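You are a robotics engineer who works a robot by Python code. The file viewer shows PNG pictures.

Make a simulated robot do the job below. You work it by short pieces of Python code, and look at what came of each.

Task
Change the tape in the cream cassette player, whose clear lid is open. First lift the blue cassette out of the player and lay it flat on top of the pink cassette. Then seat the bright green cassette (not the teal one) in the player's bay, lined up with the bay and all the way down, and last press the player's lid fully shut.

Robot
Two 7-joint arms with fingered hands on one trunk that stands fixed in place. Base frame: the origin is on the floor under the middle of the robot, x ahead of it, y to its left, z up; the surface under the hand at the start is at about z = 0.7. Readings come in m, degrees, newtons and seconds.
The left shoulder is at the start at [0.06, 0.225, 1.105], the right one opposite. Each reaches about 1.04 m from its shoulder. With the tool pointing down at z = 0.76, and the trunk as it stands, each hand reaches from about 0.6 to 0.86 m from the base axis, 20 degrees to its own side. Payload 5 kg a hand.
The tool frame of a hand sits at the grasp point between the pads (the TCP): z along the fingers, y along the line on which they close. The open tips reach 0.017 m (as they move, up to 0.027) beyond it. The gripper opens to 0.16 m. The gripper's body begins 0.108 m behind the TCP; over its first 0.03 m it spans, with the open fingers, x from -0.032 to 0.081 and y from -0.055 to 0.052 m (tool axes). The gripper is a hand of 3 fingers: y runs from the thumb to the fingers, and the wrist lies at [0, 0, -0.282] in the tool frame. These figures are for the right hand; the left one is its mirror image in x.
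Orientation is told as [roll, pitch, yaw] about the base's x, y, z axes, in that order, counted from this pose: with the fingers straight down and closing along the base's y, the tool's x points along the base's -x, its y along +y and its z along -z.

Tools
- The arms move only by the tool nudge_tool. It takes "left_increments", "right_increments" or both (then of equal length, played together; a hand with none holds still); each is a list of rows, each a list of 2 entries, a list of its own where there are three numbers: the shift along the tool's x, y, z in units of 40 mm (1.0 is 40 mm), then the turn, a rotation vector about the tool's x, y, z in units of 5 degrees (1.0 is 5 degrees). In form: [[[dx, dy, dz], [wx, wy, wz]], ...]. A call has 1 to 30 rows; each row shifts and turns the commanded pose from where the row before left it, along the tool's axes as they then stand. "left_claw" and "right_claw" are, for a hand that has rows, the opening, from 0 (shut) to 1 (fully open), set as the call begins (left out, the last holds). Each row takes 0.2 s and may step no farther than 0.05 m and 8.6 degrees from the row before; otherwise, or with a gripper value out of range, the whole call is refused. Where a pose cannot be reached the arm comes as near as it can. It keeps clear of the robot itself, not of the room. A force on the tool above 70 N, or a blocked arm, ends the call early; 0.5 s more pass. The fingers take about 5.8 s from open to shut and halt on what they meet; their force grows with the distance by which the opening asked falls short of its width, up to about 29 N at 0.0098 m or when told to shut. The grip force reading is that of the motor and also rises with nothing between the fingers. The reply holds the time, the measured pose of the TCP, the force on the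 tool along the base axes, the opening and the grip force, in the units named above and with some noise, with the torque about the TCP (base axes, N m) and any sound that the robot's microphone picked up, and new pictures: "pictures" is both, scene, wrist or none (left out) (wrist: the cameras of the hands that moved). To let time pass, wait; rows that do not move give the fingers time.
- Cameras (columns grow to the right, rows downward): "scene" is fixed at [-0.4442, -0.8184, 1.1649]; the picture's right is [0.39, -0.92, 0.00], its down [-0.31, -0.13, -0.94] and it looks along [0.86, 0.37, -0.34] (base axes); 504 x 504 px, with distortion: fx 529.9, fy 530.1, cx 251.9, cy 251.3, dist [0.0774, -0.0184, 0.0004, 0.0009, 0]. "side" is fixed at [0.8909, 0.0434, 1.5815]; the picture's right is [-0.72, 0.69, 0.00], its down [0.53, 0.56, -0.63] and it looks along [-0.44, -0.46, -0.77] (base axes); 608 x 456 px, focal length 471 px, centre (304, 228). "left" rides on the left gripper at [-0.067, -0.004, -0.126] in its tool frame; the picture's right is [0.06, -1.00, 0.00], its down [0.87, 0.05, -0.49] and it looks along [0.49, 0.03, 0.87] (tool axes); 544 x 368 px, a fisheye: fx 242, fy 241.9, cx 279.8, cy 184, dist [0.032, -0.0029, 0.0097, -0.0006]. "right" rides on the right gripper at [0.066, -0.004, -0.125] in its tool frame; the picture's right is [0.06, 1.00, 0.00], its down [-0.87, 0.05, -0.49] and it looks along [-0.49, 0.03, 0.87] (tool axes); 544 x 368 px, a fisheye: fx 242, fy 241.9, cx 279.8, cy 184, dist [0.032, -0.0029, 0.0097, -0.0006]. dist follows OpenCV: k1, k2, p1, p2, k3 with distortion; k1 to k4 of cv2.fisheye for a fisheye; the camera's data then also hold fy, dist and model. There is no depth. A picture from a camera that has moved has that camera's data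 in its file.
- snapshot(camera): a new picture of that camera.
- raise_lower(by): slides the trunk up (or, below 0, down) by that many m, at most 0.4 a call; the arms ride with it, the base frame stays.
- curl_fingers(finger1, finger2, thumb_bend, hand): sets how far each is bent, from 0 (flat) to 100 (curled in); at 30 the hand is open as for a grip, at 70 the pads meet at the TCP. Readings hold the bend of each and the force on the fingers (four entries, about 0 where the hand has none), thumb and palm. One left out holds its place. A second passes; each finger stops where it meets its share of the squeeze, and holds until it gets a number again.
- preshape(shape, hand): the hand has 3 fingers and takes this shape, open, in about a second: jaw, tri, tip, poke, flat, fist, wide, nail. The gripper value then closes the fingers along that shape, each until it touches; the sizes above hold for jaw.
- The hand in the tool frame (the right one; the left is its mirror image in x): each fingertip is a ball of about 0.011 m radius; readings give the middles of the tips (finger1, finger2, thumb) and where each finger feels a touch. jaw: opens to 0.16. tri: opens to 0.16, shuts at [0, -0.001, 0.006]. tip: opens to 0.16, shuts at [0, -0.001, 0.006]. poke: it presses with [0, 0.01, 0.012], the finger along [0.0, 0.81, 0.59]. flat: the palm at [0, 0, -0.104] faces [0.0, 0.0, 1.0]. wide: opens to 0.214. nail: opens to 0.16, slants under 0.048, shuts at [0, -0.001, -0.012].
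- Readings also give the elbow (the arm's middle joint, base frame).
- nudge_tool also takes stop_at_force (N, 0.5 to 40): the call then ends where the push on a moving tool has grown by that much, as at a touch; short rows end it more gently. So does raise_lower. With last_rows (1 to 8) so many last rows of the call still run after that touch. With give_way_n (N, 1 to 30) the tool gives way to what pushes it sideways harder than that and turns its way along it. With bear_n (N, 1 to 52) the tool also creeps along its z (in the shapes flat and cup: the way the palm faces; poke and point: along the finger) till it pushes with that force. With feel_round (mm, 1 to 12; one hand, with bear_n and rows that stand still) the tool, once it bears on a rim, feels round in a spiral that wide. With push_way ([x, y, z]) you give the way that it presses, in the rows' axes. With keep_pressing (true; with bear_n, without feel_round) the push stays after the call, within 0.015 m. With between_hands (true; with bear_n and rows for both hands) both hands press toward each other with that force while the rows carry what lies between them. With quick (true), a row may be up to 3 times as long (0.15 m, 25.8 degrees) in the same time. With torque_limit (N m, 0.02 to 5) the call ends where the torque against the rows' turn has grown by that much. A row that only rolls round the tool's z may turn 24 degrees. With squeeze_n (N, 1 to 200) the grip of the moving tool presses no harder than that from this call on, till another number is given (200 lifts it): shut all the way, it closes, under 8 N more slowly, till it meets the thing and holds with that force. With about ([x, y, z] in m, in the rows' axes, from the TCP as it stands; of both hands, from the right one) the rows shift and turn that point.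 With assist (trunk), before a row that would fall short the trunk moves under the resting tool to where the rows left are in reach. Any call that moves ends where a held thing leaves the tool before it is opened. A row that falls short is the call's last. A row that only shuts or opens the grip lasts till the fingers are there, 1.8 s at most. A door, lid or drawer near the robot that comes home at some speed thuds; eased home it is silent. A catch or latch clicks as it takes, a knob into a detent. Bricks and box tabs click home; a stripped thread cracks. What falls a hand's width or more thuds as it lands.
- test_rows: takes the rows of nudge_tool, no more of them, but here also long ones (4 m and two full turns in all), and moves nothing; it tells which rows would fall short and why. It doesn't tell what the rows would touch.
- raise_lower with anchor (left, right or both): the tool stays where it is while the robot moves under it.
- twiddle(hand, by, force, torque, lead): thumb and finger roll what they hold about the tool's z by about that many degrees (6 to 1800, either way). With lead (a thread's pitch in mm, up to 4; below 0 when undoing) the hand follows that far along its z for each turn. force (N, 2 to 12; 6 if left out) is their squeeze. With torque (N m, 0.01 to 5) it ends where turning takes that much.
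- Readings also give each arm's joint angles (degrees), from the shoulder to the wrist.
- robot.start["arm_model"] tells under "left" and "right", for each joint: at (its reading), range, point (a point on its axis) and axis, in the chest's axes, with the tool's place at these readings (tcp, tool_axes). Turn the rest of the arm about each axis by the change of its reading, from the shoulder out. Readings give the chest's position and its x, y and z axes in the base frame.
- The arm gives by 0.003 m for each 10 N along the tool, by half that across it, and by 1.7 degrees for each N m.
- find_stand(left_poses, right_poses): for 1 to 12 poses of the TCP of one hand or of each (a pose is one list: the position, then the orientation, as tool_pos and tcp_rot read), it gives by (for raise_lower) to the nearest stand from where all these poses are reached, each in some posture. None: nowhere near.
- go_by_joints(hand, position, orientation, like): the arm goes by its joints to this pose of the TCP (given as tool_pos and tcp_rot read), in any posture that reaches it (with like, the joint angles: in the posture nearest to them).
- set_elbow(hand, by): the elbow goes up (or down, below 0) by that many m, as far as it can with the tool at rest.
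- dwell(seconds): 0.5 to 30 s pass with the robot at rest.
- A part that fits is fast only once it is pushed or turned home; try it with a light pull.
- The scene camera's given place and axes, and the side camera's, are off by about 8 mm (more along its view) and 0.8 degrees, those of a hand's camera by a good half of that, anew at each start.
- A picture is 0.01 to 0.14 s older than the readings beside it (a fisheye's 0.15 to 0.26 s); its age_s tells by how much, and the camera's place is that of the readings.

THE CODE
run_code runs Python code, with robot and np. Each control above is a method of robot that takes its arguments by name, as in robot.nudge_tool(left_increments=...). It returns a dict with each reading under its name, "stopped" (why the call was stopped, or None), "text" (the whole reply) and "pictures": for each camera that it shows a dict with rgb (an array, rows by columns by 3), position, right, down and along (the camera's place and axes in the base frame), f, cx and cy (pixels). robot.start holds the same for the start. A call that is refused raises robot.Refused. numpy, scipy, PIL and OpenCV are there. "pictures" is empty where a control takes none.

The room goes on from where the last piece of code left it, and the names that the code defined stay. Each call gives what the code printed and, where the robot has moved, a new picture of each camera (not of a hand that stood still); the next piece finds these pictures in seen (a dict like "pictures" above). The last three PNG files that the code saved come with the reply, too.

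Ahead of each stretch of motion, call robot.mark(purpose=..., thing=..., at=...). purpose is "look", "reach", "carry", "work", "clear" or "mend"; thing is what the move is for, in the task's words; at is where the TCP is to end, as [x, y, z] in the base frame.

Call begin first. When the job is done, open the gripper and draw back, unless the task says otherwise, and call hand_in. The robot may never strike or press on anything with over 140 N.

Request:
begin()

```text
The code runs in /workdir/runs/start0.
time_s: 0.0
left_tool_pos: [0.5274, -0.0754, 1.0046]
left_tcp_rot: [0.0, 0.1, -0.1]
left_contact_force: [0.7, 1.0, -0.1]
left_torque: [-0.03, 0.01, 0.04]
left_gripper_width: 0.1597
left_grasp_force: 0.1
left_shape: jaw
left_bend: [30.0, 30.0, 30.0]
left_finger forces: [0.0, 0.0, 0.0, 0.0, 0.0, 0.0]
left_fingertips: [[-0.0154, 0.0908, 0.0058], [0.016, 0.0906, 0.0058], [0.0006, -0.0918, 0.0045]]
left_joint angles: [-44.4, 39.7, -12.3, 94.3, -28.6, 68.1, 111.6]
left_elbow: [0.2705, 0.1412, 1.4389]
right_tool_pos: [0.412, -0.5061, 1.0435]
right_tcp_rot: [0.1, 0.0, 0.0]
right_contact_force: [-0.8, -0.2, -0.1]
right_torque: [-0.02, 0.02, -0.01]
right_gripper_width: 0.1595
right_grasp_force: 0.1
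right_shape: jaw
right_bend: [30.0, 30.0, 30.0]
right_finger forces: [0.0, 0.0, 0.1, 0.1, 0.1, 0.1]
right_fingertips: [[0.0145, 0.0906, 0.007], [-0.015, 0.0896, 0.007], [0.0, -0.0919, 0.0049]]
right_joint angles: [18.4, 0.6, -8.6, 111.6, -40.2, 70.0, -126.9]
right_elbow: [0.0972, -0.3802, 1.4749]
trunk travel left (down, up): [-0.493, 0.097]
chest position: [0.0078, -0.0113, 1.1079]
chest axes: [[1.0, -0.0002, -0.0068], [0.0003, 0.9999, 0.01], [0.0068, -0.01, 0.9999]]
at 0 s; pictures: scene, right, left, side
```

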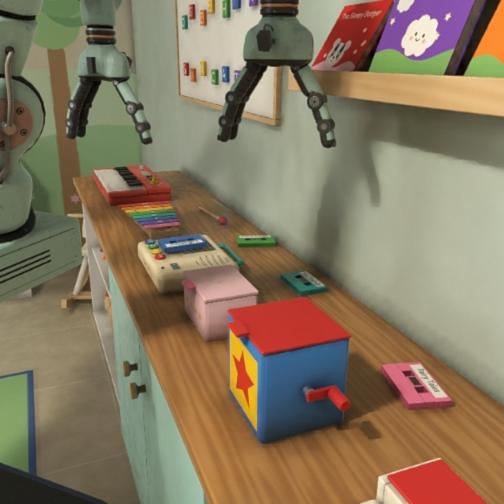

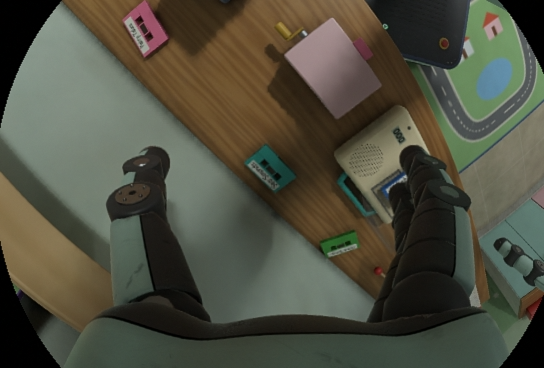

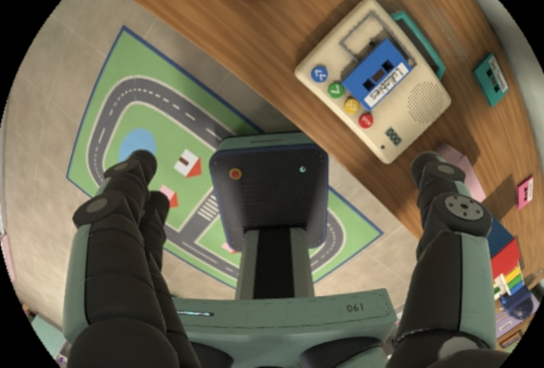

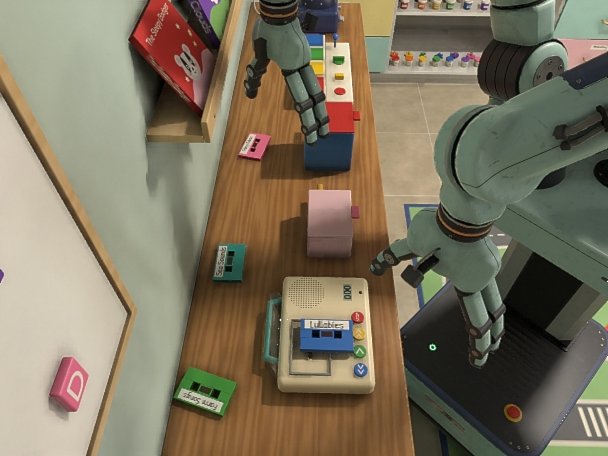

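```python
import cv2, PIL.Image as I
print(robot.start.keys())
P=robot.start['pictures']
for k,v in P.items(): print(k,{a:(b if a!='rgb' else b.shape) for a,b in v.items()})
def crop(p,box,s,name):
    im=p['rgb'] if isinstance(p,dict) else p
    x0,y0,x1,y1=box
    c=cv2.resize(np.ascontiguousarray(im[y0:y1,x0:x1]),None,fx=s,fy=s,interpolation=cv2.INTER_CUBIC)
    I.fromarray(c).save(name)
crop(P['side'],(160,230,400,430),5,'a.png')
crop(P['left'],(280,0,520,180),5,'b.png')
crop(P['scene'],(120,200,340,330),5,'c.png')
print(robot.start['arm_model'])
```

```text
dict_keys(['stopped', 'text', 'time_s', 'left_tool_pos', 'left_tcp_rot', 'left_contact_force', 'left_torque', 'left_gripper_width', 'left_grasp_force', 'left_shape', 'left_bend', 'left_finger forces', 'left_fingertips', 'left_joint angles', 'left_elbow', 'right_tool_pos', 'right_tcp_rot', 'right_contact_force', 'right_torque', 'right_gripper_width', 'right_grasp_force', 'right_shape', 'right_bend', 'right_finger forces', 'right_fingertips', 'right_joint angles', 'right_elbow', 'trunk travel left (down, up)', 'chest position', 'chest axes', 'pictures', 'arm_model'])
scene {'position': array([-0.4442, -0.8184,  1.1649]), 'right': array([ 0.3928, -0.9196,  0.    ]), 'down': array([-0.3123, -0.1334, -0.9406]), 'along': array([ 0.865 ,  0.3695, -0.3396]), 'f': 529.9, 'cx': 251.9, 'cy': 251.3, 'fy': 530.1, 'dist': array([ 0.0774, -0.0184,  0.0004,  0.0009,  0.    ]), 'model': 'radial', 'age_s': 0.076, 'rgb': (504, 504, 3)}
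right {'position': array([ 0.3456, -0.5106,  1.1684]), 'right': array([-6.24e-02,  9.98e-01,  8.00e-04]), 'down': array([0.8679, 0.0538, 0.4938]), 'along': array([ 0.4928,  0.0314, -0.8696]), 'f': 242.0, 'cx': 279.8, 'cy': 184.0, 'fy': 241.9, 'dist': array([ 0.032 , -0.0029,  0.0097, -0.0006]), 'model': 'fisheye', 'age_s': 0.226, 'rgb': (368, 544, 3)}
left {'position': array([ 0.5939, -0.0803,  1.1297]), 'right': array([-0.0625, -0.998 , -0.0021]), 'down': array([-0.8679,  0.0533,  0.494 ]), 'along': array([-0.4929,  0.0326, -0.8695]), 'f': 242.0, 'cx': 279.8, 'cy': 184.0, 'fy': 241.9, 'dist': array([ 0.032 , -0.0029,  0.0097, -0.0006]), 'model': 'fisheye', 'age_s': 0.238, 'rgb': (368, 544, 3)}
side {'position': array([0.8909, 0.0434, 1.5815]), 'right': array([-0.7235,  0.6903,  0.    ]), 'down': array([ 0.5337,  0.5594, -0.6342]), 'along': array([-0.4378, -0.4588, -0.7732]), 'f': 471.3, 'cx': 304.0, 'cy': 228.0, 'age_s': 0.073, 'rgb': (456, 608, 3)}
{'left': {'at': [-44.43, 39.69, -12.3, 94.26, -28.6, 68.05, 111.56], 'range': [[-129.0, 129.0], [-84.0, 118.0], [-147.0, 147.0], [2.0, 147.0], [-164.0, 164.0], [-164.0, 164.0], [-172.0, 172.0]], 'point': [[0.0536, 0.1757, -0.1646], [0.0525, 0.2359, -0.0048], [0.1067, 0.2181, 0.1013], [0.2601, 0.1545, 0.3316], [0.3534, 0.0841, 0.3066], [0.5105, -0.0498, 0.1837], [0.5114, -0.0512, 0.1137]], 'axis': [[-0.0064, 0.3523, 0.9359], [0.7017, 0.6684, -0.2468], [-0.4501, 0.1473, -0.8808], [0.568, 0.8083, -0.1551], [-0.6538, 0.5575, 0.5116], [0.312, 0.815, 0.4883], [-0.0124, 0.0195, 0.9997]], 'slides': [False, False, False, False, False, False, False], 'tcp': [0.514, -0.0553, -0.098], 'tool_axes': [[-0.9999, -0.0001, -0.0124], [0.0001, 0.9998, -0.0195], [0.0124, -0.0195, -0.9997]]}, 'right': {'at': [18.39, 0.61, -8.6, 111.56, -40.23, 69.97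, -126.93], 'range': [[-129.0, 129.0], [-84.0, 118.0], [-147.0, 147.0], [2.0, 147.0], [-164.0, 164.0], [-164.0, 164.0], [-172.0, 172.0]], 'point': [[0.0535, -0.1568, -0.1613], [0.0524, -0.2138, -0.0003], [0.0529, -0.2543, 0.1132], [0.0886, -0.3655, 0.3719], [0.1951, -0.4144, 0.3483], [0.3942, -0.4795, 0.2305], [0.3952, -0.4808, 0.1605]], 'axis': [[0.0065, 0.3335, -0.9428], [0.3133, 0.8946, 0.3186], [0.0036, -0.3366, 0.9417], [0.4518, 0.8406, 0.2987], [0.8284, -0.271, -0.4903], [0.5278, 0.6825, -0.5057], [0.0142, -0.0188, -0.9997]], 'slides': [False, False, False, False, False, False, False], 'tcp': [0.3982, -0.4848, -0.0511], 'tool_axes': [[-0.9999, 0.0005, -0.0142], [0.0007, 0.9998, -0.0188], [0.0142, -0.0188, -0.9997]]}}
at 0 s; pictures: a.png, b.png, c.png
```

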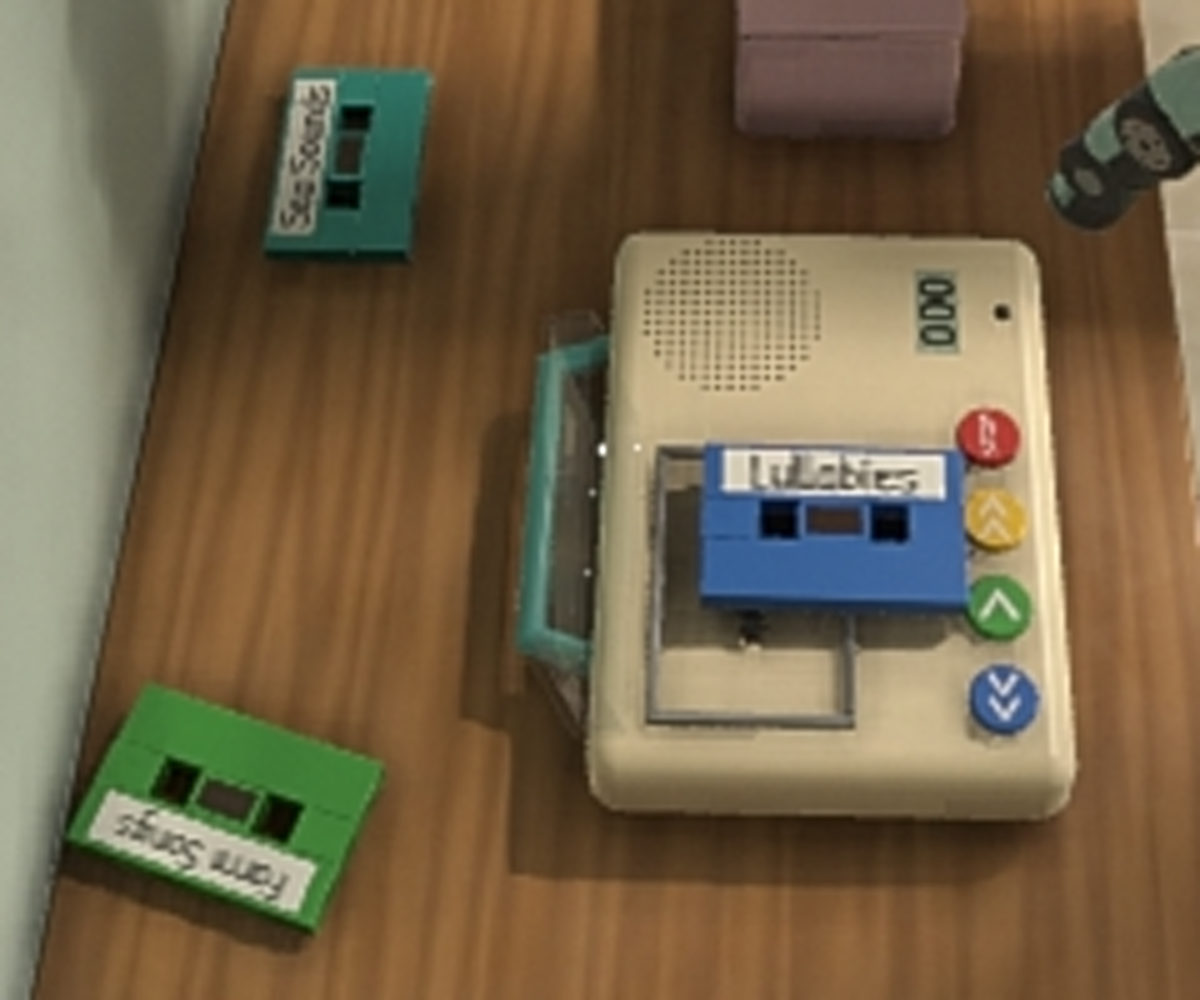

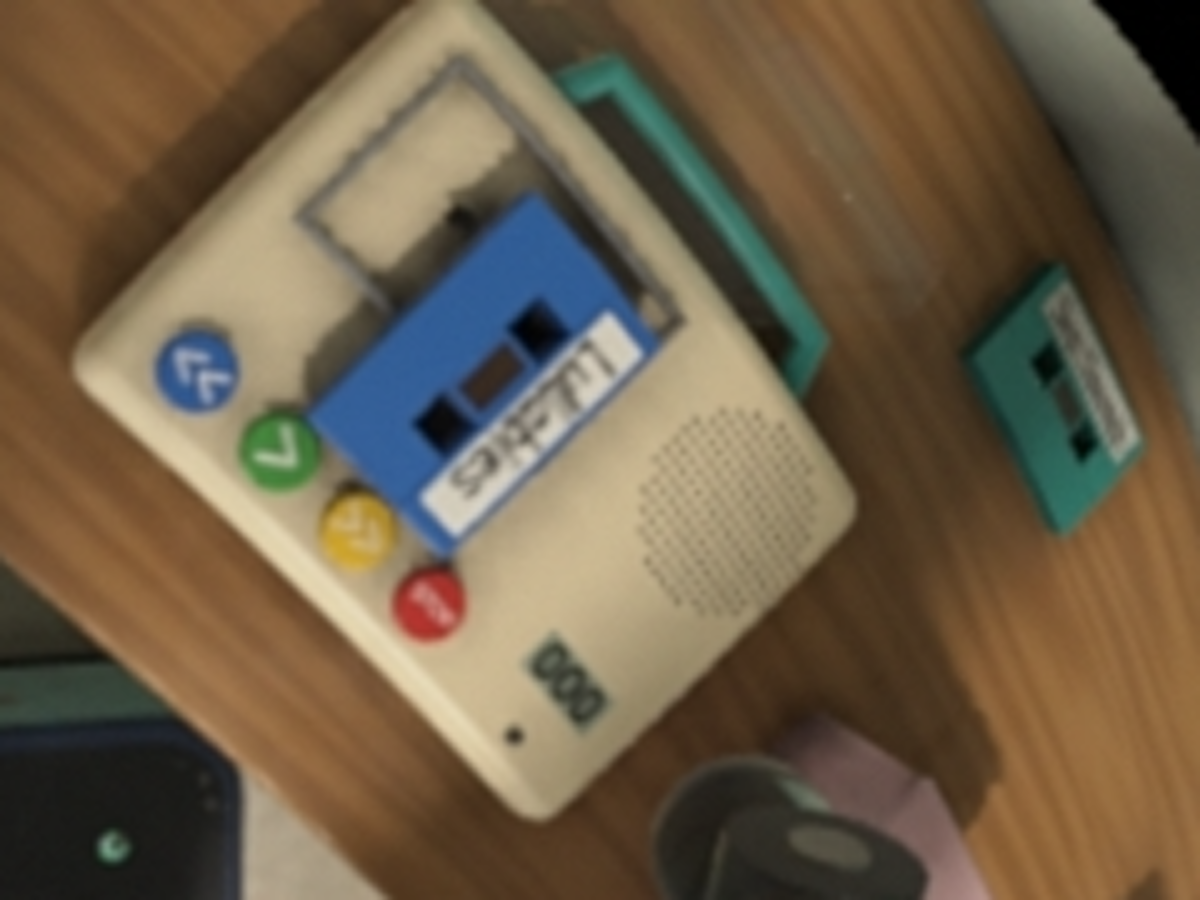

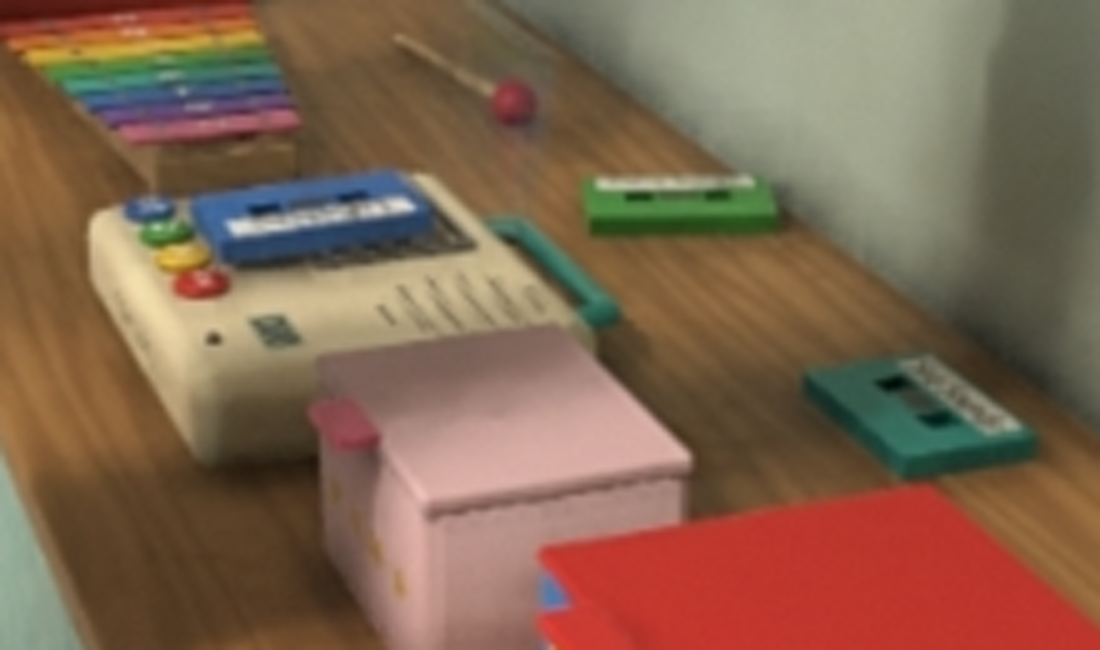

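```python
def avg(cam,n=10):
    ims=[]
    for i in range(n):
        r=robot.snapshot(camera=cam); p=r['pictures'][cam]; ims.append(p['rgb'].astype(float))
    q=dict(p); q['f32']=np.mean(ims,0); q['rgb']=np.clip(q['f32']+.5,0,255).astype(np.uint8)
    return q
A={c:avg(c) for c in ['scene','side','left','right']}
def ray(p,uv):
    uv=np.array(uv,float).reshape(-1,1,2)
    K=np.array([[p['f'],0,p['cx']],[0,p.get('fy',p['f']),p['cy']],[0,0,1]])
    if p.get('model')=='fisheye': n=cv2.fisheye.undistortPoints(uv,K,np.array(p['dist'],float))
    elif 'dist' in p: n=cv2.undistortPoints(uv,K,np.array(p['dist'],float))
    else: n=cv2.undistortPoints(uv,K,np.zeros(5))
    n=n.reshape(2)
    d=n[0]*np.array(p['right'])+n[1]*np.array(p['down'])+np.array(p['along'])
    return np.array(p['position']),d/np.linalg.norm(d)
def proj(p,X):
    X=np.array(X,float).reshape(-1,3)
    R=np.array([p['right'],p['down'],p['along']])
    c=((X-p['position'])@R.T).reshape(-1,1,3)
    K=np.array([[p['f'],0,p['cx']],[0,p.get('fy',p['f']),p['cy']],[0,0,1]])
    if p.get('model')=='fisheye': u,_=cv2.fisheye.projectPoints(c,np.zeros(3),np.zeros(3),K,np.array(p['dist'],float))
    else: u,_=cv2.projectPoints(c,np.zeros(3),np.zeros(3),K,np.array(p.get('dist',np.zeros(5)),float))
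    return u.reshape(-1,2)
def onz(p,uv,z):
    o,d=ray(p,uv); return o+d*(z-o[2])/d[2]
def tri(*obs):
    M=np.zeros((3,3));b=np.zeros(3);rs=[]
    for p,uv in obs:
        o,d=ray(p,uv);Q=np.eye(3)-np.outer(d,d);M+=Q;b+=Q@o;rs.append((o,Q))
    X=np.linalg.solve(M,b)
    return X,[round(float(np.linalg.norm(Q@(X-o))),4) for o,Q in rs]
def zoom(p,box,s,name,gain=1,pts=None,lines=None):
    im=p.get('f32',p['rgb']).astype(np.float32)
    x0,y0,x1,y1=box
    c=im[y0:y1,x0:x1]
    if gain!=1: c=(c-c.mean((0,1)))*gain+128
    c=np.clip(cv2.resize(np.ascontiguousarray(c),None,fx=s,fy=s,interpolation=cv2.INTER_CUBIC),0,255).astype(np.uint8)
    f=lambda u:(int(round((u[0]-x0+.5)*s-.5)),int(round((u[1]-y0+.5)*s-.5)))
    for x in range((x0+9)//10*10,x1,10):
        cv2.line(c,(f((x,0))[0],0),(f((x,0))[0],8),(255,255,0),1); 
        if s>=5 or x%20==0: cv2.putText(c,str(x),(f((x,0))[0]-12,20),0,.4,(255,255,0),1)
    for y in range((y0+9)//10*10,y1,10):
        cv2.line(c,(0,f((0,y))[1]),(8,f((0,y))[1]),(255,255,0),1); cv2.putText(c,str(y),(10,f((0,y))[1]+4),0,.4,(255,255,0),1)
    if pts is not None:
        for u in proj(p,pts): cv2.circle(c,f(u),3,(255,0,0),1)
    if lines is not None:
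        for L in lines:
            L=np.array(L,float); LL=np.vstack([np.linspace(L[i],L[i+1],8) for i in range(len(L)-1)])
            cv2.polylines(c,[np.array([f(u) for u in proj(p,LL)],np.int32)],False,(255,0,0),1)
    I.fromarray(c).save(name)
np.set_printoptions(precision=4,suppress=True)
zoom(A['side'],(250,270,385,400),8,'a.png')
zoom(A['left'],(370,0,490,100),9,'b.png',gain=3)
zoom(A['scene'],(170,185,270,275),10,'c.png',gain=3)
```

```text
at 0 s; pictures: a.png, b.png, c.png
```

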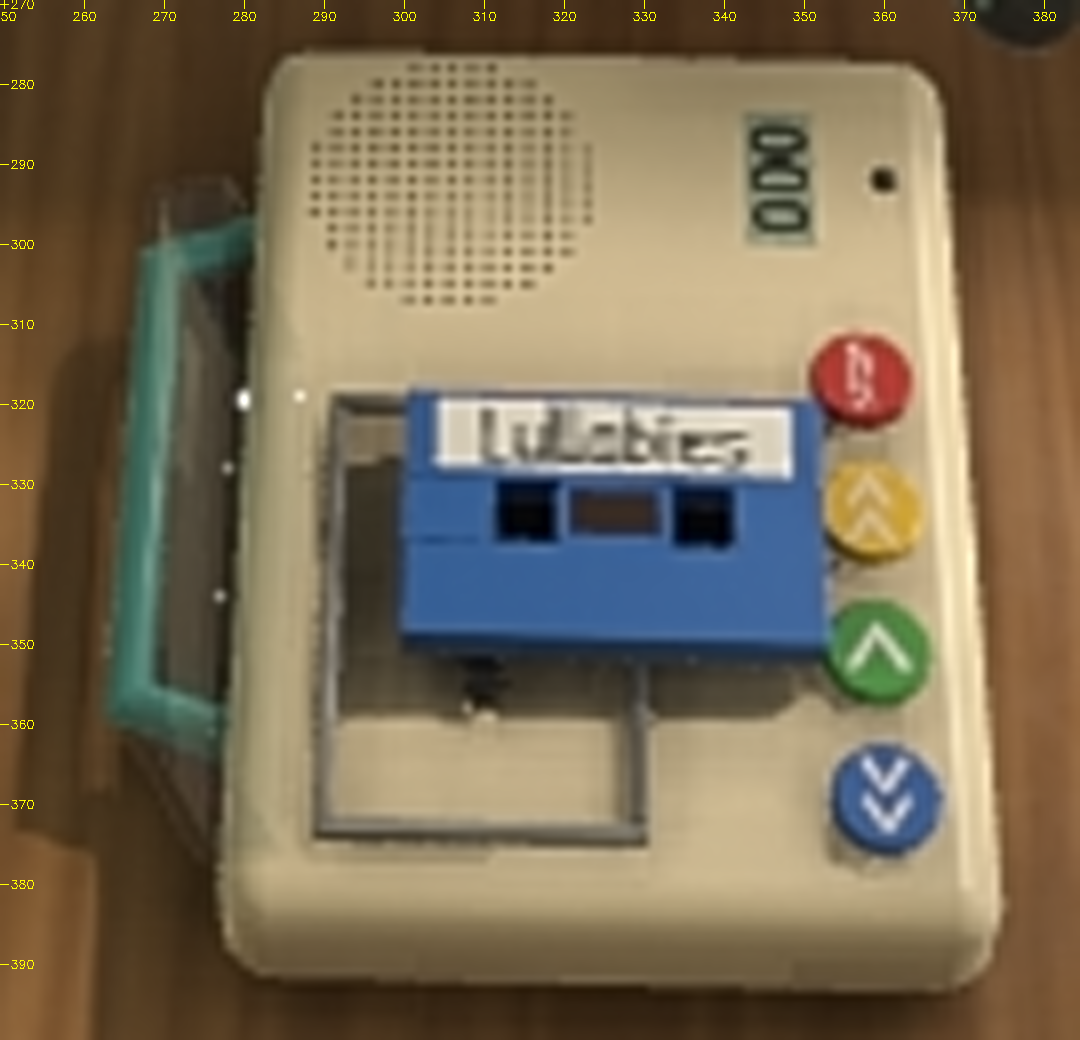

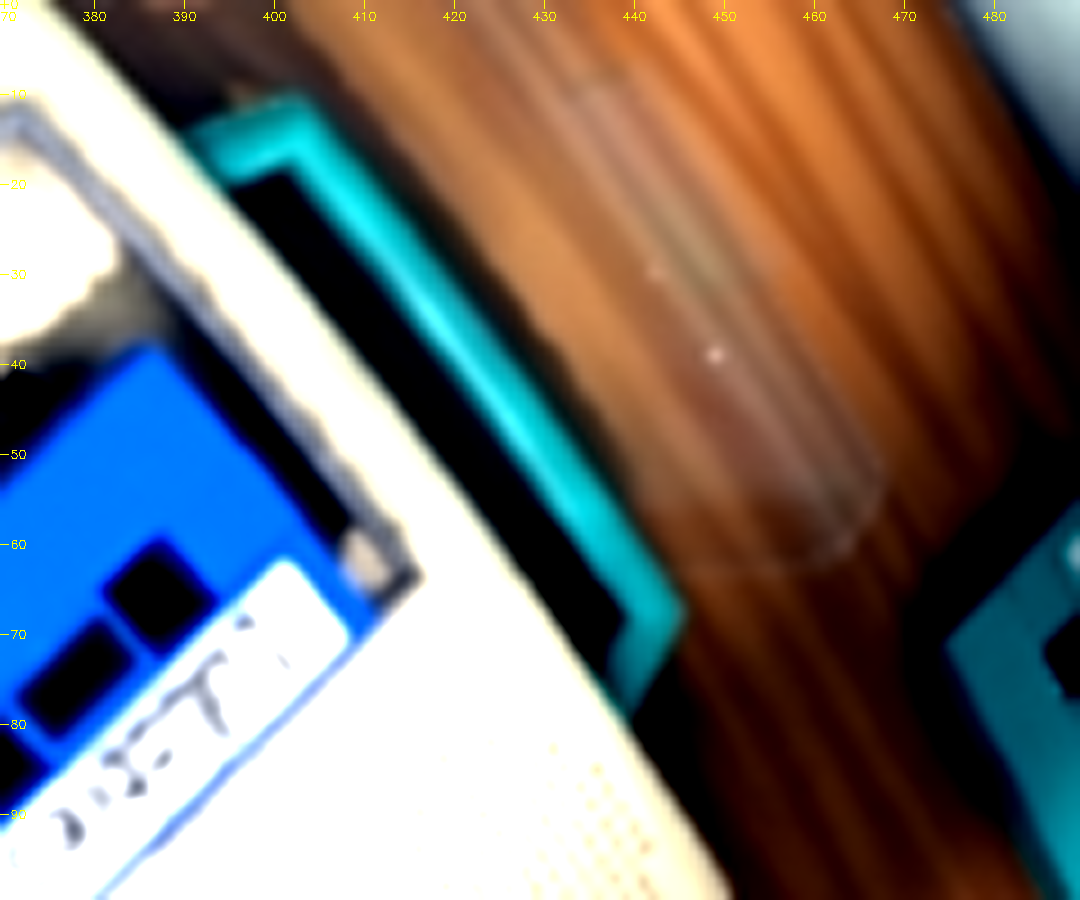

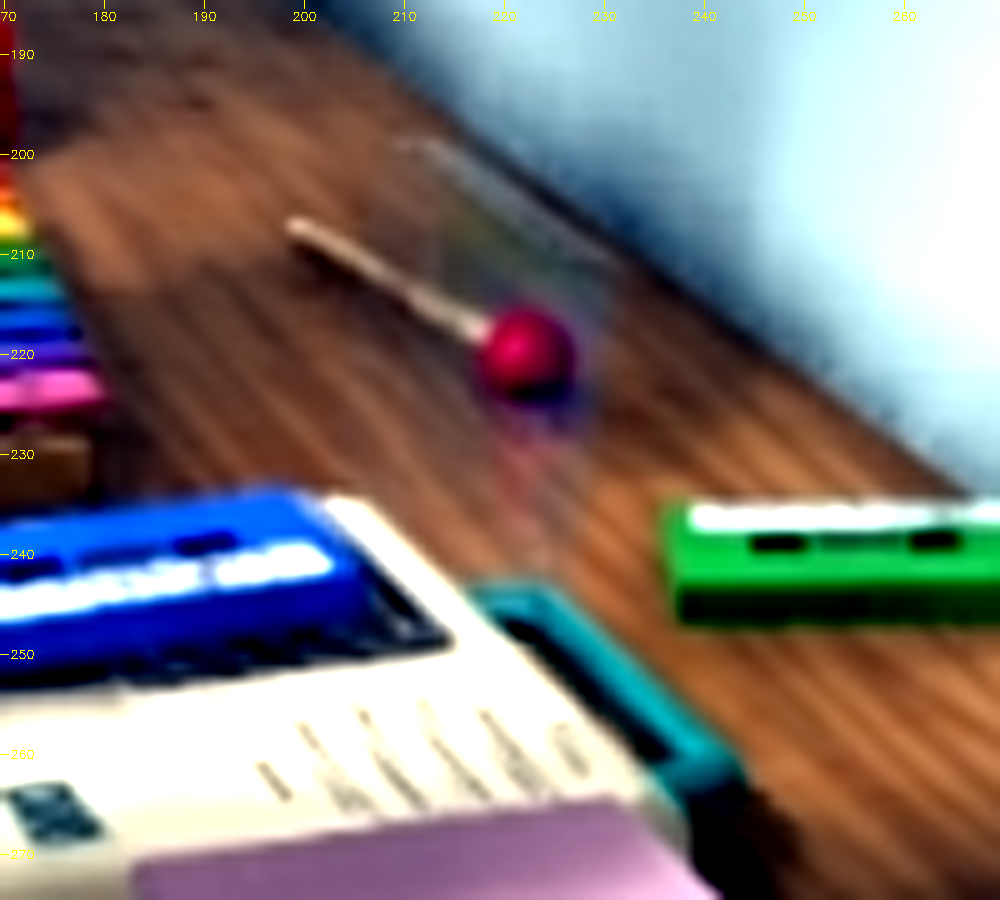

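```python
zoom(A['left'],(290,0,460,170),6,'a.png')
zoom(A['right'],(230,95,440,285),5,'b.png')
zoom(A['scene'],(130,220,335,305),6,'c.png')
```

```text
at 0 s; pictures: a.png, b.png, c.png
```

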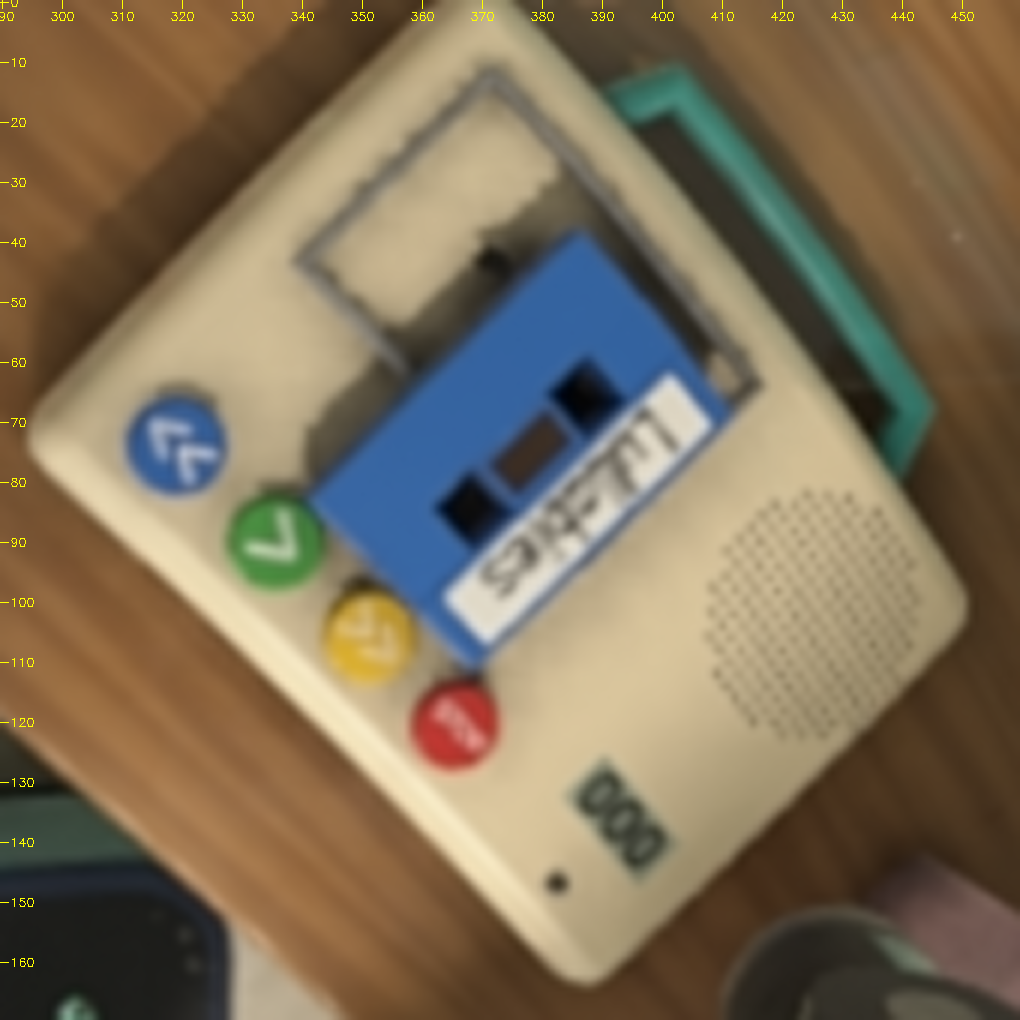

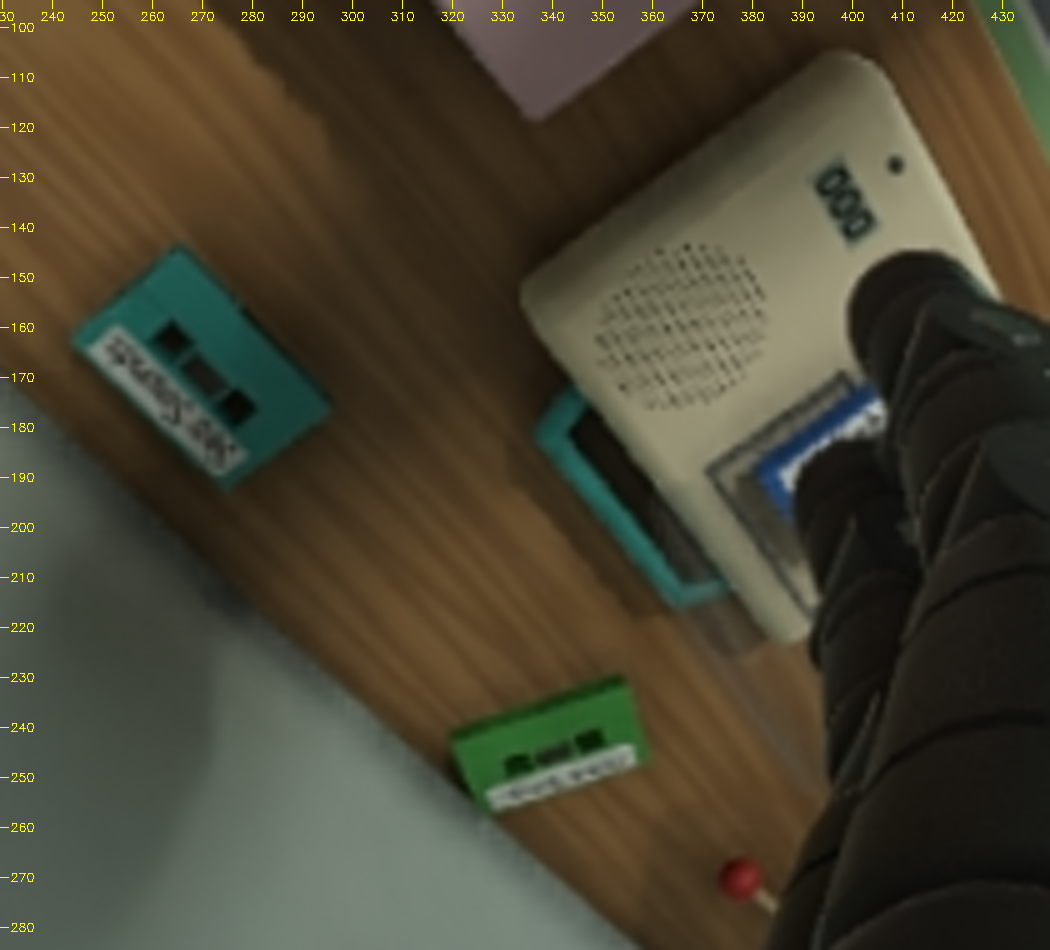

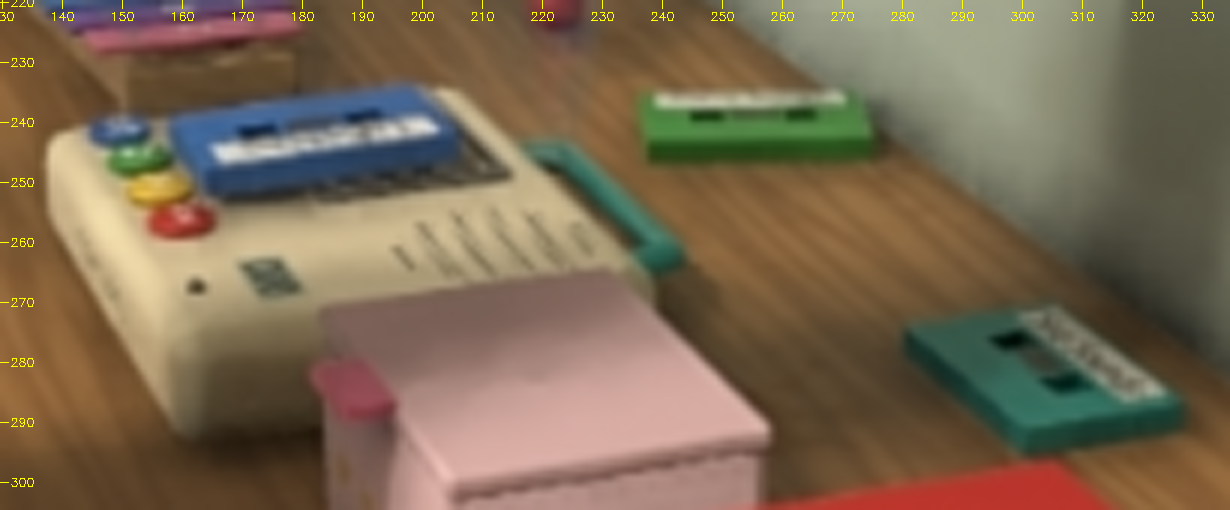

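```python
def multi(items,name):
    ims=[]
    for it in items:
        zoom(it[0],it[1],it[2],'_t.png',**(it[3] if len(it)>3 else {})); ims.append(np.array(I.open('_t.png')))
    import os; os.remove('_t.png')
    h=max(i.shape[0] for i in ims)
    I.fromarray(np.hstack([np.pad(i,((0,h-i.shape[0]),(0,4),(0,0))) for i in ims])).save(name)
multi([(A['side'],(230,125,280,170),10),(A['right'],(115,0,175,65),8),(A['scene'],(375,355,460,415),7)],'a.png')
multi([(A['side'],(165,360,245,425),8),(A['right'],(312,222,367,267),9),(A['scene'],(230,225,285,255),8)],'b.png')
multi([(A['side'],(205,235,255,290),8),(A['right'],(238,138,302,200),7),(A['left'],(465,45,544,220),5),(A['scene'],(275,265,335,300),6)],'c.png')
```

```text
at 0 s; pictures: a.png, b.png, c.png
```

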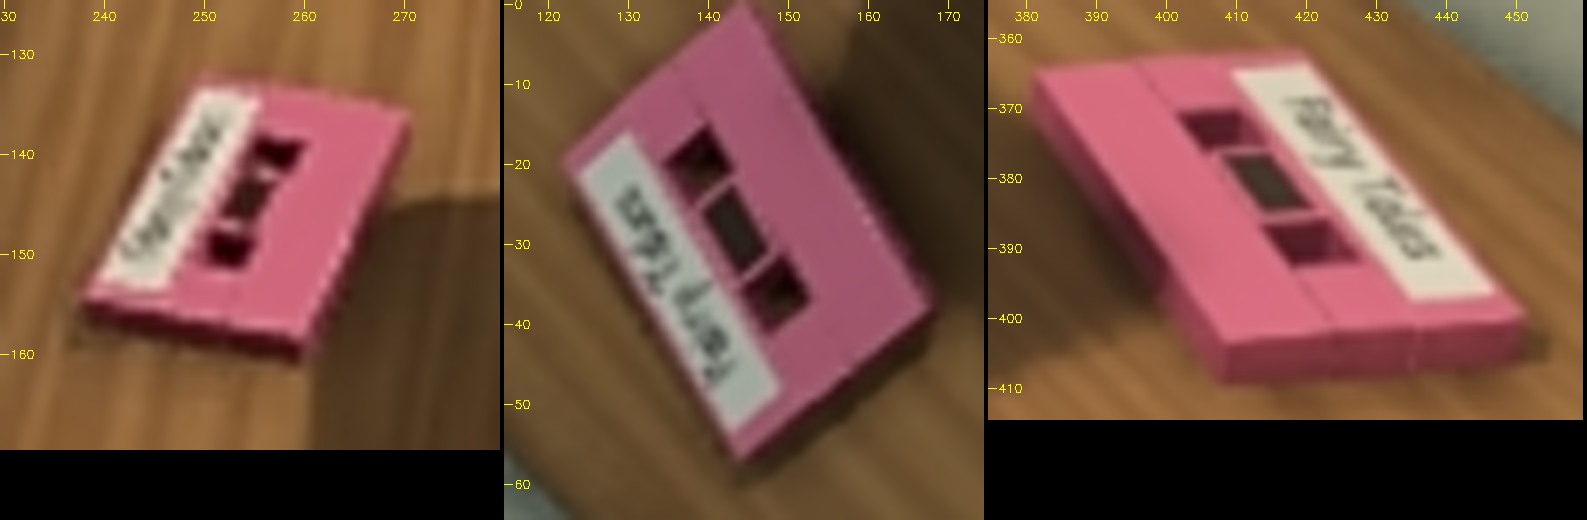

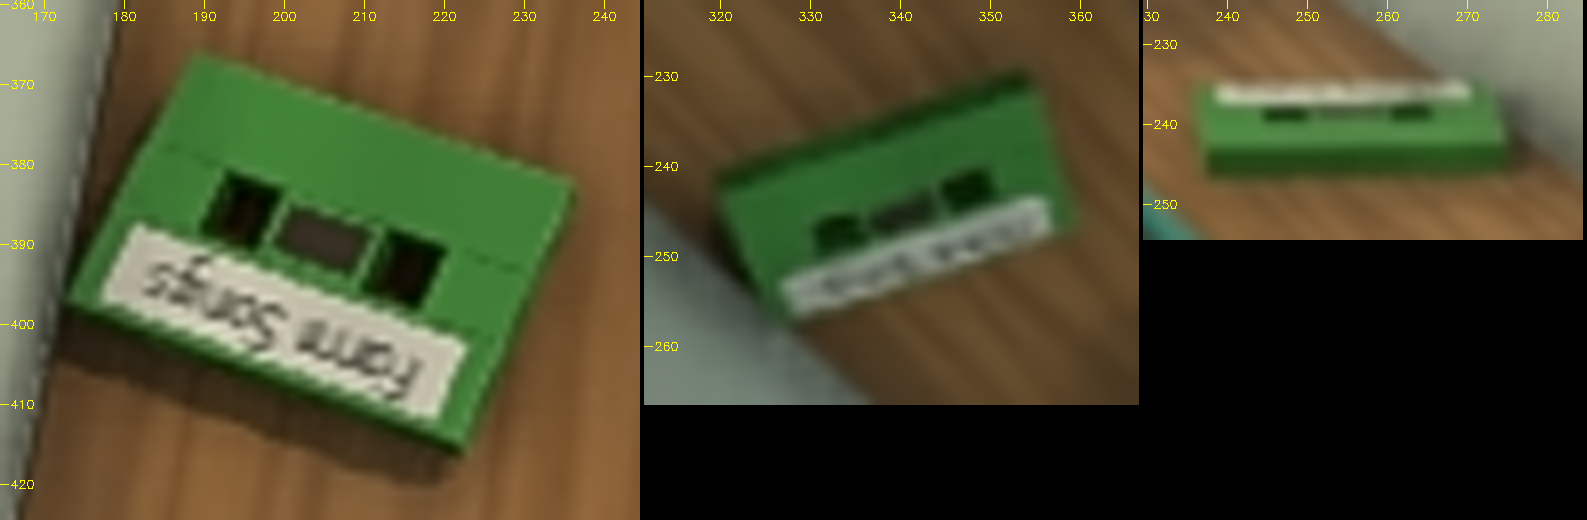

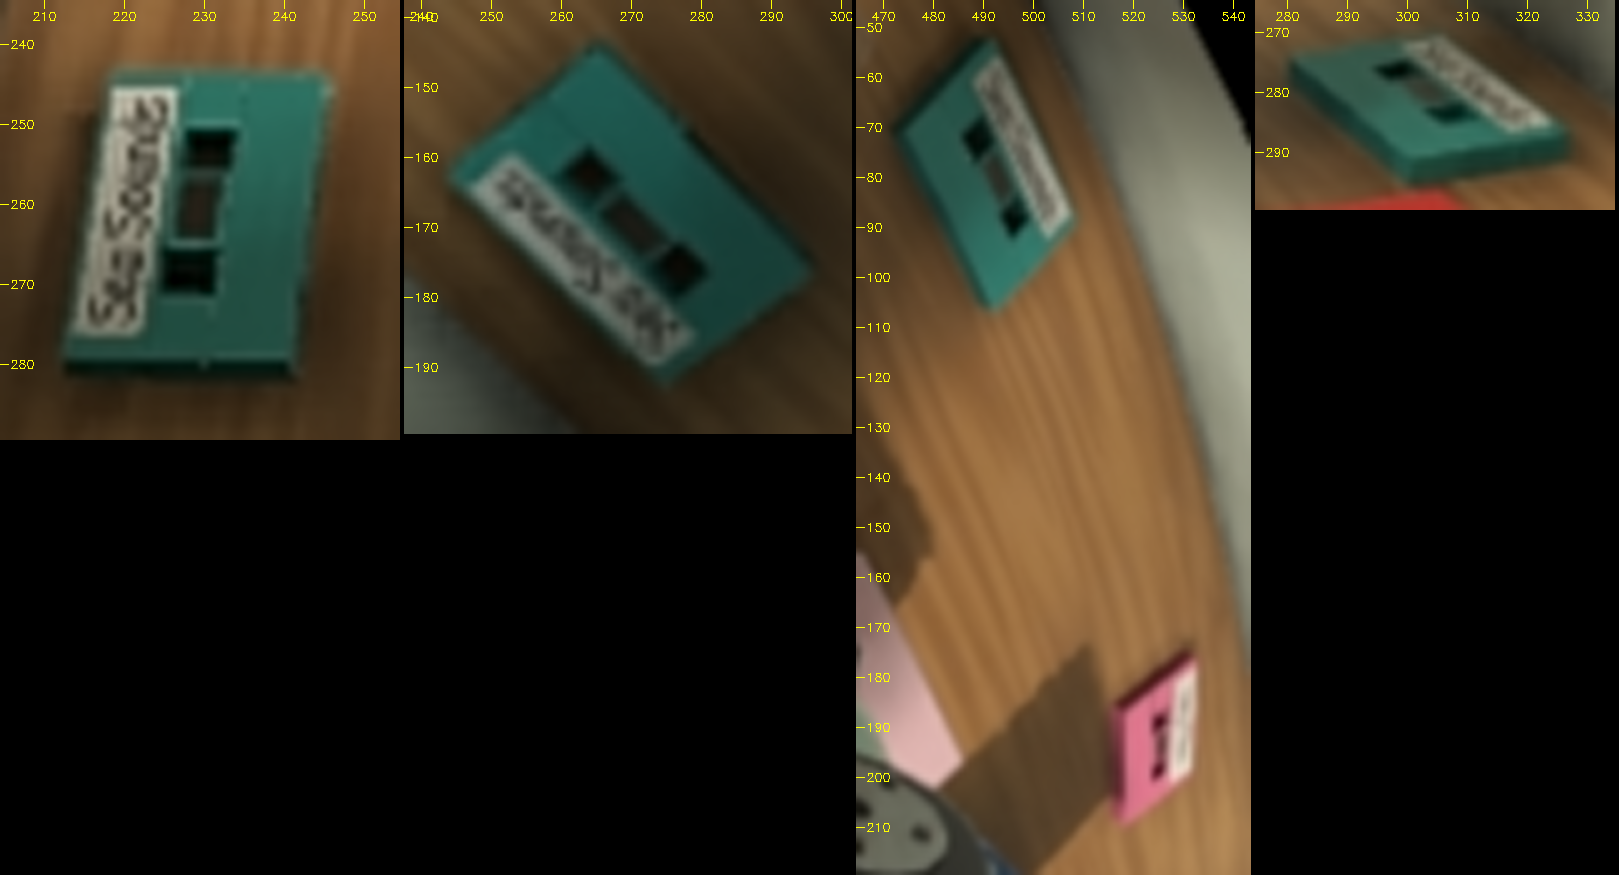

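```python
from scipy.spatial.transform import Rotation as Rot
from scipy.optimize import least_squares
OBS={'side':dict(dot=(359.9,292.1),cnt=(347.1,291.9),kr=(357.2,316.8),ky=(358.5,333.2),kg=(359.3,350.8),kb=(360.3,369.2),
 bLW=(300.6,318.2),bLF=(352.4,319.6),bNF=(353.1,350.6),bNW=(299.7,349.1),bw=(326.4,333.6),y1=(290.9,318.7),y2=(288.7,373.7),y3=(330.6,374.3),
 pw=(254.8,144.6),pLA=(237.5,154.5),pNA=(260.2,158.5),pNB=(270.8,135.8),pLB=(249.2,132.2),
 gNW=(189,365.7),gNF=(236.3,382.3),gLF=(222.3,414.8),gLW=(172.3,397),gw=(204.7,389.4),
 tLF=(218,243.3),tNF=(246,243.8),tNN=(241.3,279.7),tLN=(212.2,279.3),tw=(229.3,260.3)),
'left':dict(dot=(382.4,146.8),cnt=(393.1,135.9),kr=(365.4,120.4),ky=(350.9,105.8),kg=(335.4,89.8),kb=(319.1,73.9),
 bLW=(411.6,69.3),bLF=(369.3,110.9),bNF=(340.8,82.9),bNW=(386.6,37.8),bw=(378.1,75.4),y1=(416.6,63.4),y2=(371.4,10.6),y3=(338.4,43.3),
 pw=(525.3,193.8),tLF=(508.5,89),tNF=(491.8,107.3),tNN=(473.5,71),tLN=(491.7,52.3),tw=(492.8,80.5)),
'right':dict(dot=(408.8,127.4),cnt=(398.6,135),y1=(370.4,188.6),tw=(270.4,169.6),gw=(340.4,245.4),ball=(377.6,270.4),pw=(143.2,28.3),
 pLA=(143.7,57.2),pNA=(168,37.7),pLB=(121.7,19.5),gNW=(319.7,243.5),gNF=(355,231.7),gLF=(359.7,246.7),gLW=(326.5,258),
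 tLF=(243.6,162.5),tNF=(265.3,143.5),tNN=(296,176.3),tLN=(275,193)),
'scene':dict(dot=(162.4,267.4),cnt=(174.7,265.9),kr=(159.9,255.7),ky=(156.2,250.4),kg=(152.9,245.4),kb=(149.7,240.9),
 bLF=(164.1,248.7),bLW=(205.9,242.4),bNF=(157.6,239.4),bNW=(198.2,233.6),tw=(302.6,279.6),gw=(255.2,238.6),ball=(222.3,220),
 pw=(414.5,380.6),pLA=(419.5,361.3),pNA=(381,364.7),pNB=(408.5,403.5),pLB=(451.5,399.5),
 gNW=(275.2,242.3),gNF=(237.3,242.8),gLF=(236,234.8),gLW=(272,234.5),tLF=(327,286.8),tNF=(300.3,291),tNN=(280.3,274.2),tLN=(305.5,270.3))}
def corr(p,c):
    q=dict(p);R=np.array([p['right'],p['down'],p['along']]).T
    U,_,V=np.linalg.svd(R);R=U@V
    q['position']=np.array(p['position'])+R@c[:3]
    R2=R@Rot.from_rotvec(c[3:]).as_matrix()
    q['right'],q['down'],q['along']=R2.T
    return q
R0=np.diag([-1.,1,-1])
def Rof(rpy): return Rot.from_euler('xyz',rpy,degrees=True).as_matrix()@R0
def tips(r,h): return np.array(r[h+'_tool_pos'])+np.array(r[h+'_fingertips'])@Rof(r[h+'_tcp_rot']).T
CAMS=['side','scene','left','right']
VIEWS=[(c,A[c],OBS[c]) for c in CAMS]
KNOWN={}
def bundle(VIEWS,extra=None,verbose=True):
    cnt={}
    for c,p,o in VIEWS:
        for k in o: cnt[k]=cnt.get(k,0)+1
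    names=[k for k in cnt if cnt[k]>1 and k not in KNOWN]
    X0=np.array([tri(*[(p,o[k]) for c,p,o in VIEWS if k in o])[0] for k in names])
    def res(x):
        C=dict(zip(CAMS,x[:24].reshape(4,6)));X=dict(zip(names,x[24:].reshape(-1,3)));X.update(KNOWN);r=[]
        for c,p,o in VIEWS:
            ks=[k for k in o if k in X]
            r+=list(((proj(corr(p,C[c]),[X[k] for k in ks])-np.array([o[k] for k in ks]))/.5).ravel())
        for c in CAMS:
            s=1 if c in('side','scene') else .55
            r+=list(C[c][:3]/(np.array([.005,.005,.009])*s))+list(C[c][3:]/np.radians(.5*s))
        if extra: r+=extra(X)
        return np.array(r)
    s=least_squares(res,np.r_[np.zeros(24),X0.ravel()],x_scale=.01,loss='soft_l1',f_scale=2)
    C=dict(zip(CAMS,s.x[:24].reshape(4,6)));X=dict(zip(names,s.x[24:].reshape(-1,3)))
    if verbose:
        print('rms',np.sqrt(np.mean(s.fun**2)),np.abs(s.fun).max())
        for c in C: print(c,C[c][:3],np.degrees(C[c][3:]))
        for k in X: print(k,X[k])
    return C,X
def extra(X):
    zs=np.array([X[k][2] for k in X if k[0] in 'pgt' and len(k)<=3]); r=list((zs-zs.mean())/.001)
    zs=np.array([X[k][2] for k in ['kr','ky','kg','kb']]); r+=list((zs-zs.mean())/.0005)
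    return r
C,X=bundle(VIEWS,extra)
B={c:corr(A[c],C[c]) for c in CAMS}
T=np.vstack([tips(robot.start,'left'),tips(robot.start,'right')])
print(proj(B['scene'],T),proj(B['side'],T))
multi([(B['scene'],(60,110,160,155),7,dict(pts=T)),(B['scene'],(210,110,345,155),7,dict(pts=T))],'a.png')
multi([(B['side'],(235,70,335,150),6,dict(pts=T)),(B['side'],(360,245,510,375),6,dict(pts=T))],'b.png')
```

```text
rms 0.4129646071902008 1.8763014228957218
side [0.0016 0.0002 0.0076] [ 0.1945  0.4633 -0.2463]
scene [ 0.0002 -0.     -0.0023] [-0.4257  0.5447 -0.1844]
left [-0.0005 -0.0011  0.0072] [ 0.0582 -0.3068  0.1545]
right [-0.0004  0.002  -0.0078] [-0.0481  0.108  -0.3633]
dot [ 0.4409 -0.247   0.7446]
cnt [ 0.46   -0.2657  0.7439]
kr [ 0.4895 -0.2107  0.7485]
ky [ 0.5142 -0.1852  0.7486]
kg [ 0.54   -0.1599  0.7486]
kb [ 0.5652 -0.1349  0.7485]
bLW [ 0.5772 -0.2805  0.7615]
bLF [ 0.5073 -0.2114  0.7595]
bNF [ 0.5523 -0.1656  0.7602]
bNW [ 0.6226 -0.2355  0.7626]
bw [ 0.5644 -0.2236  0.7612]
y1 [ 0.5865 -0.2986  0.7455]
y2 [ 0.665  -0.2194  0.7452]
y3 [ 0.6115 -0.1655  0.7484]
pw [ 0.2783 -0.7823  0.7096]
pLA [ 0.3377 -0.7832  0.7091]
pNA [ 0.3032 -0.7288  0.7087]
pNB [ 0.2191 -0.781   0.7088]
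pLB [ 0.2533 -0.8348  0.7089]
gNW [ 0.7831 -0.3746  0.709 ]
gNF [ 0.738  -0.2866  0.7092]
gLF [ 0.7934 -0.2574  0.7093]
gLW [ 0.8398 -0.3453  0.7091]
gw [ 0.7886 -0.3161  0.7092]
tLF [ 0.562  -0.5737  0.7087]
tNF [ 0.5163 -0.5288  0.7089]
tNN [ 0.5869 -0.4589  0.7084]
tLN [ 0.6321 -0.5034  0.7089]
tw [ 0.5742 -0.5161  0.7098]
ball [ 0.8931 -0.1691  0.7136]
[[ 80.1179 130.7293]
 [ 70.6532 132.3632]
 [144.9636 136.5623]
 [224.0909 134.0625]
 [231.7444 131.9913]
 [329.1904 138.3618]] [[478.136  360.2344]
 [491.2908 344.6146]
 [378.6647 267.8739]
 [322.2526 131.7718]
 [310.0177 138.8601]
 [250.4582  90.3916]]
at 0 s; pictures: a.png, b.png
```

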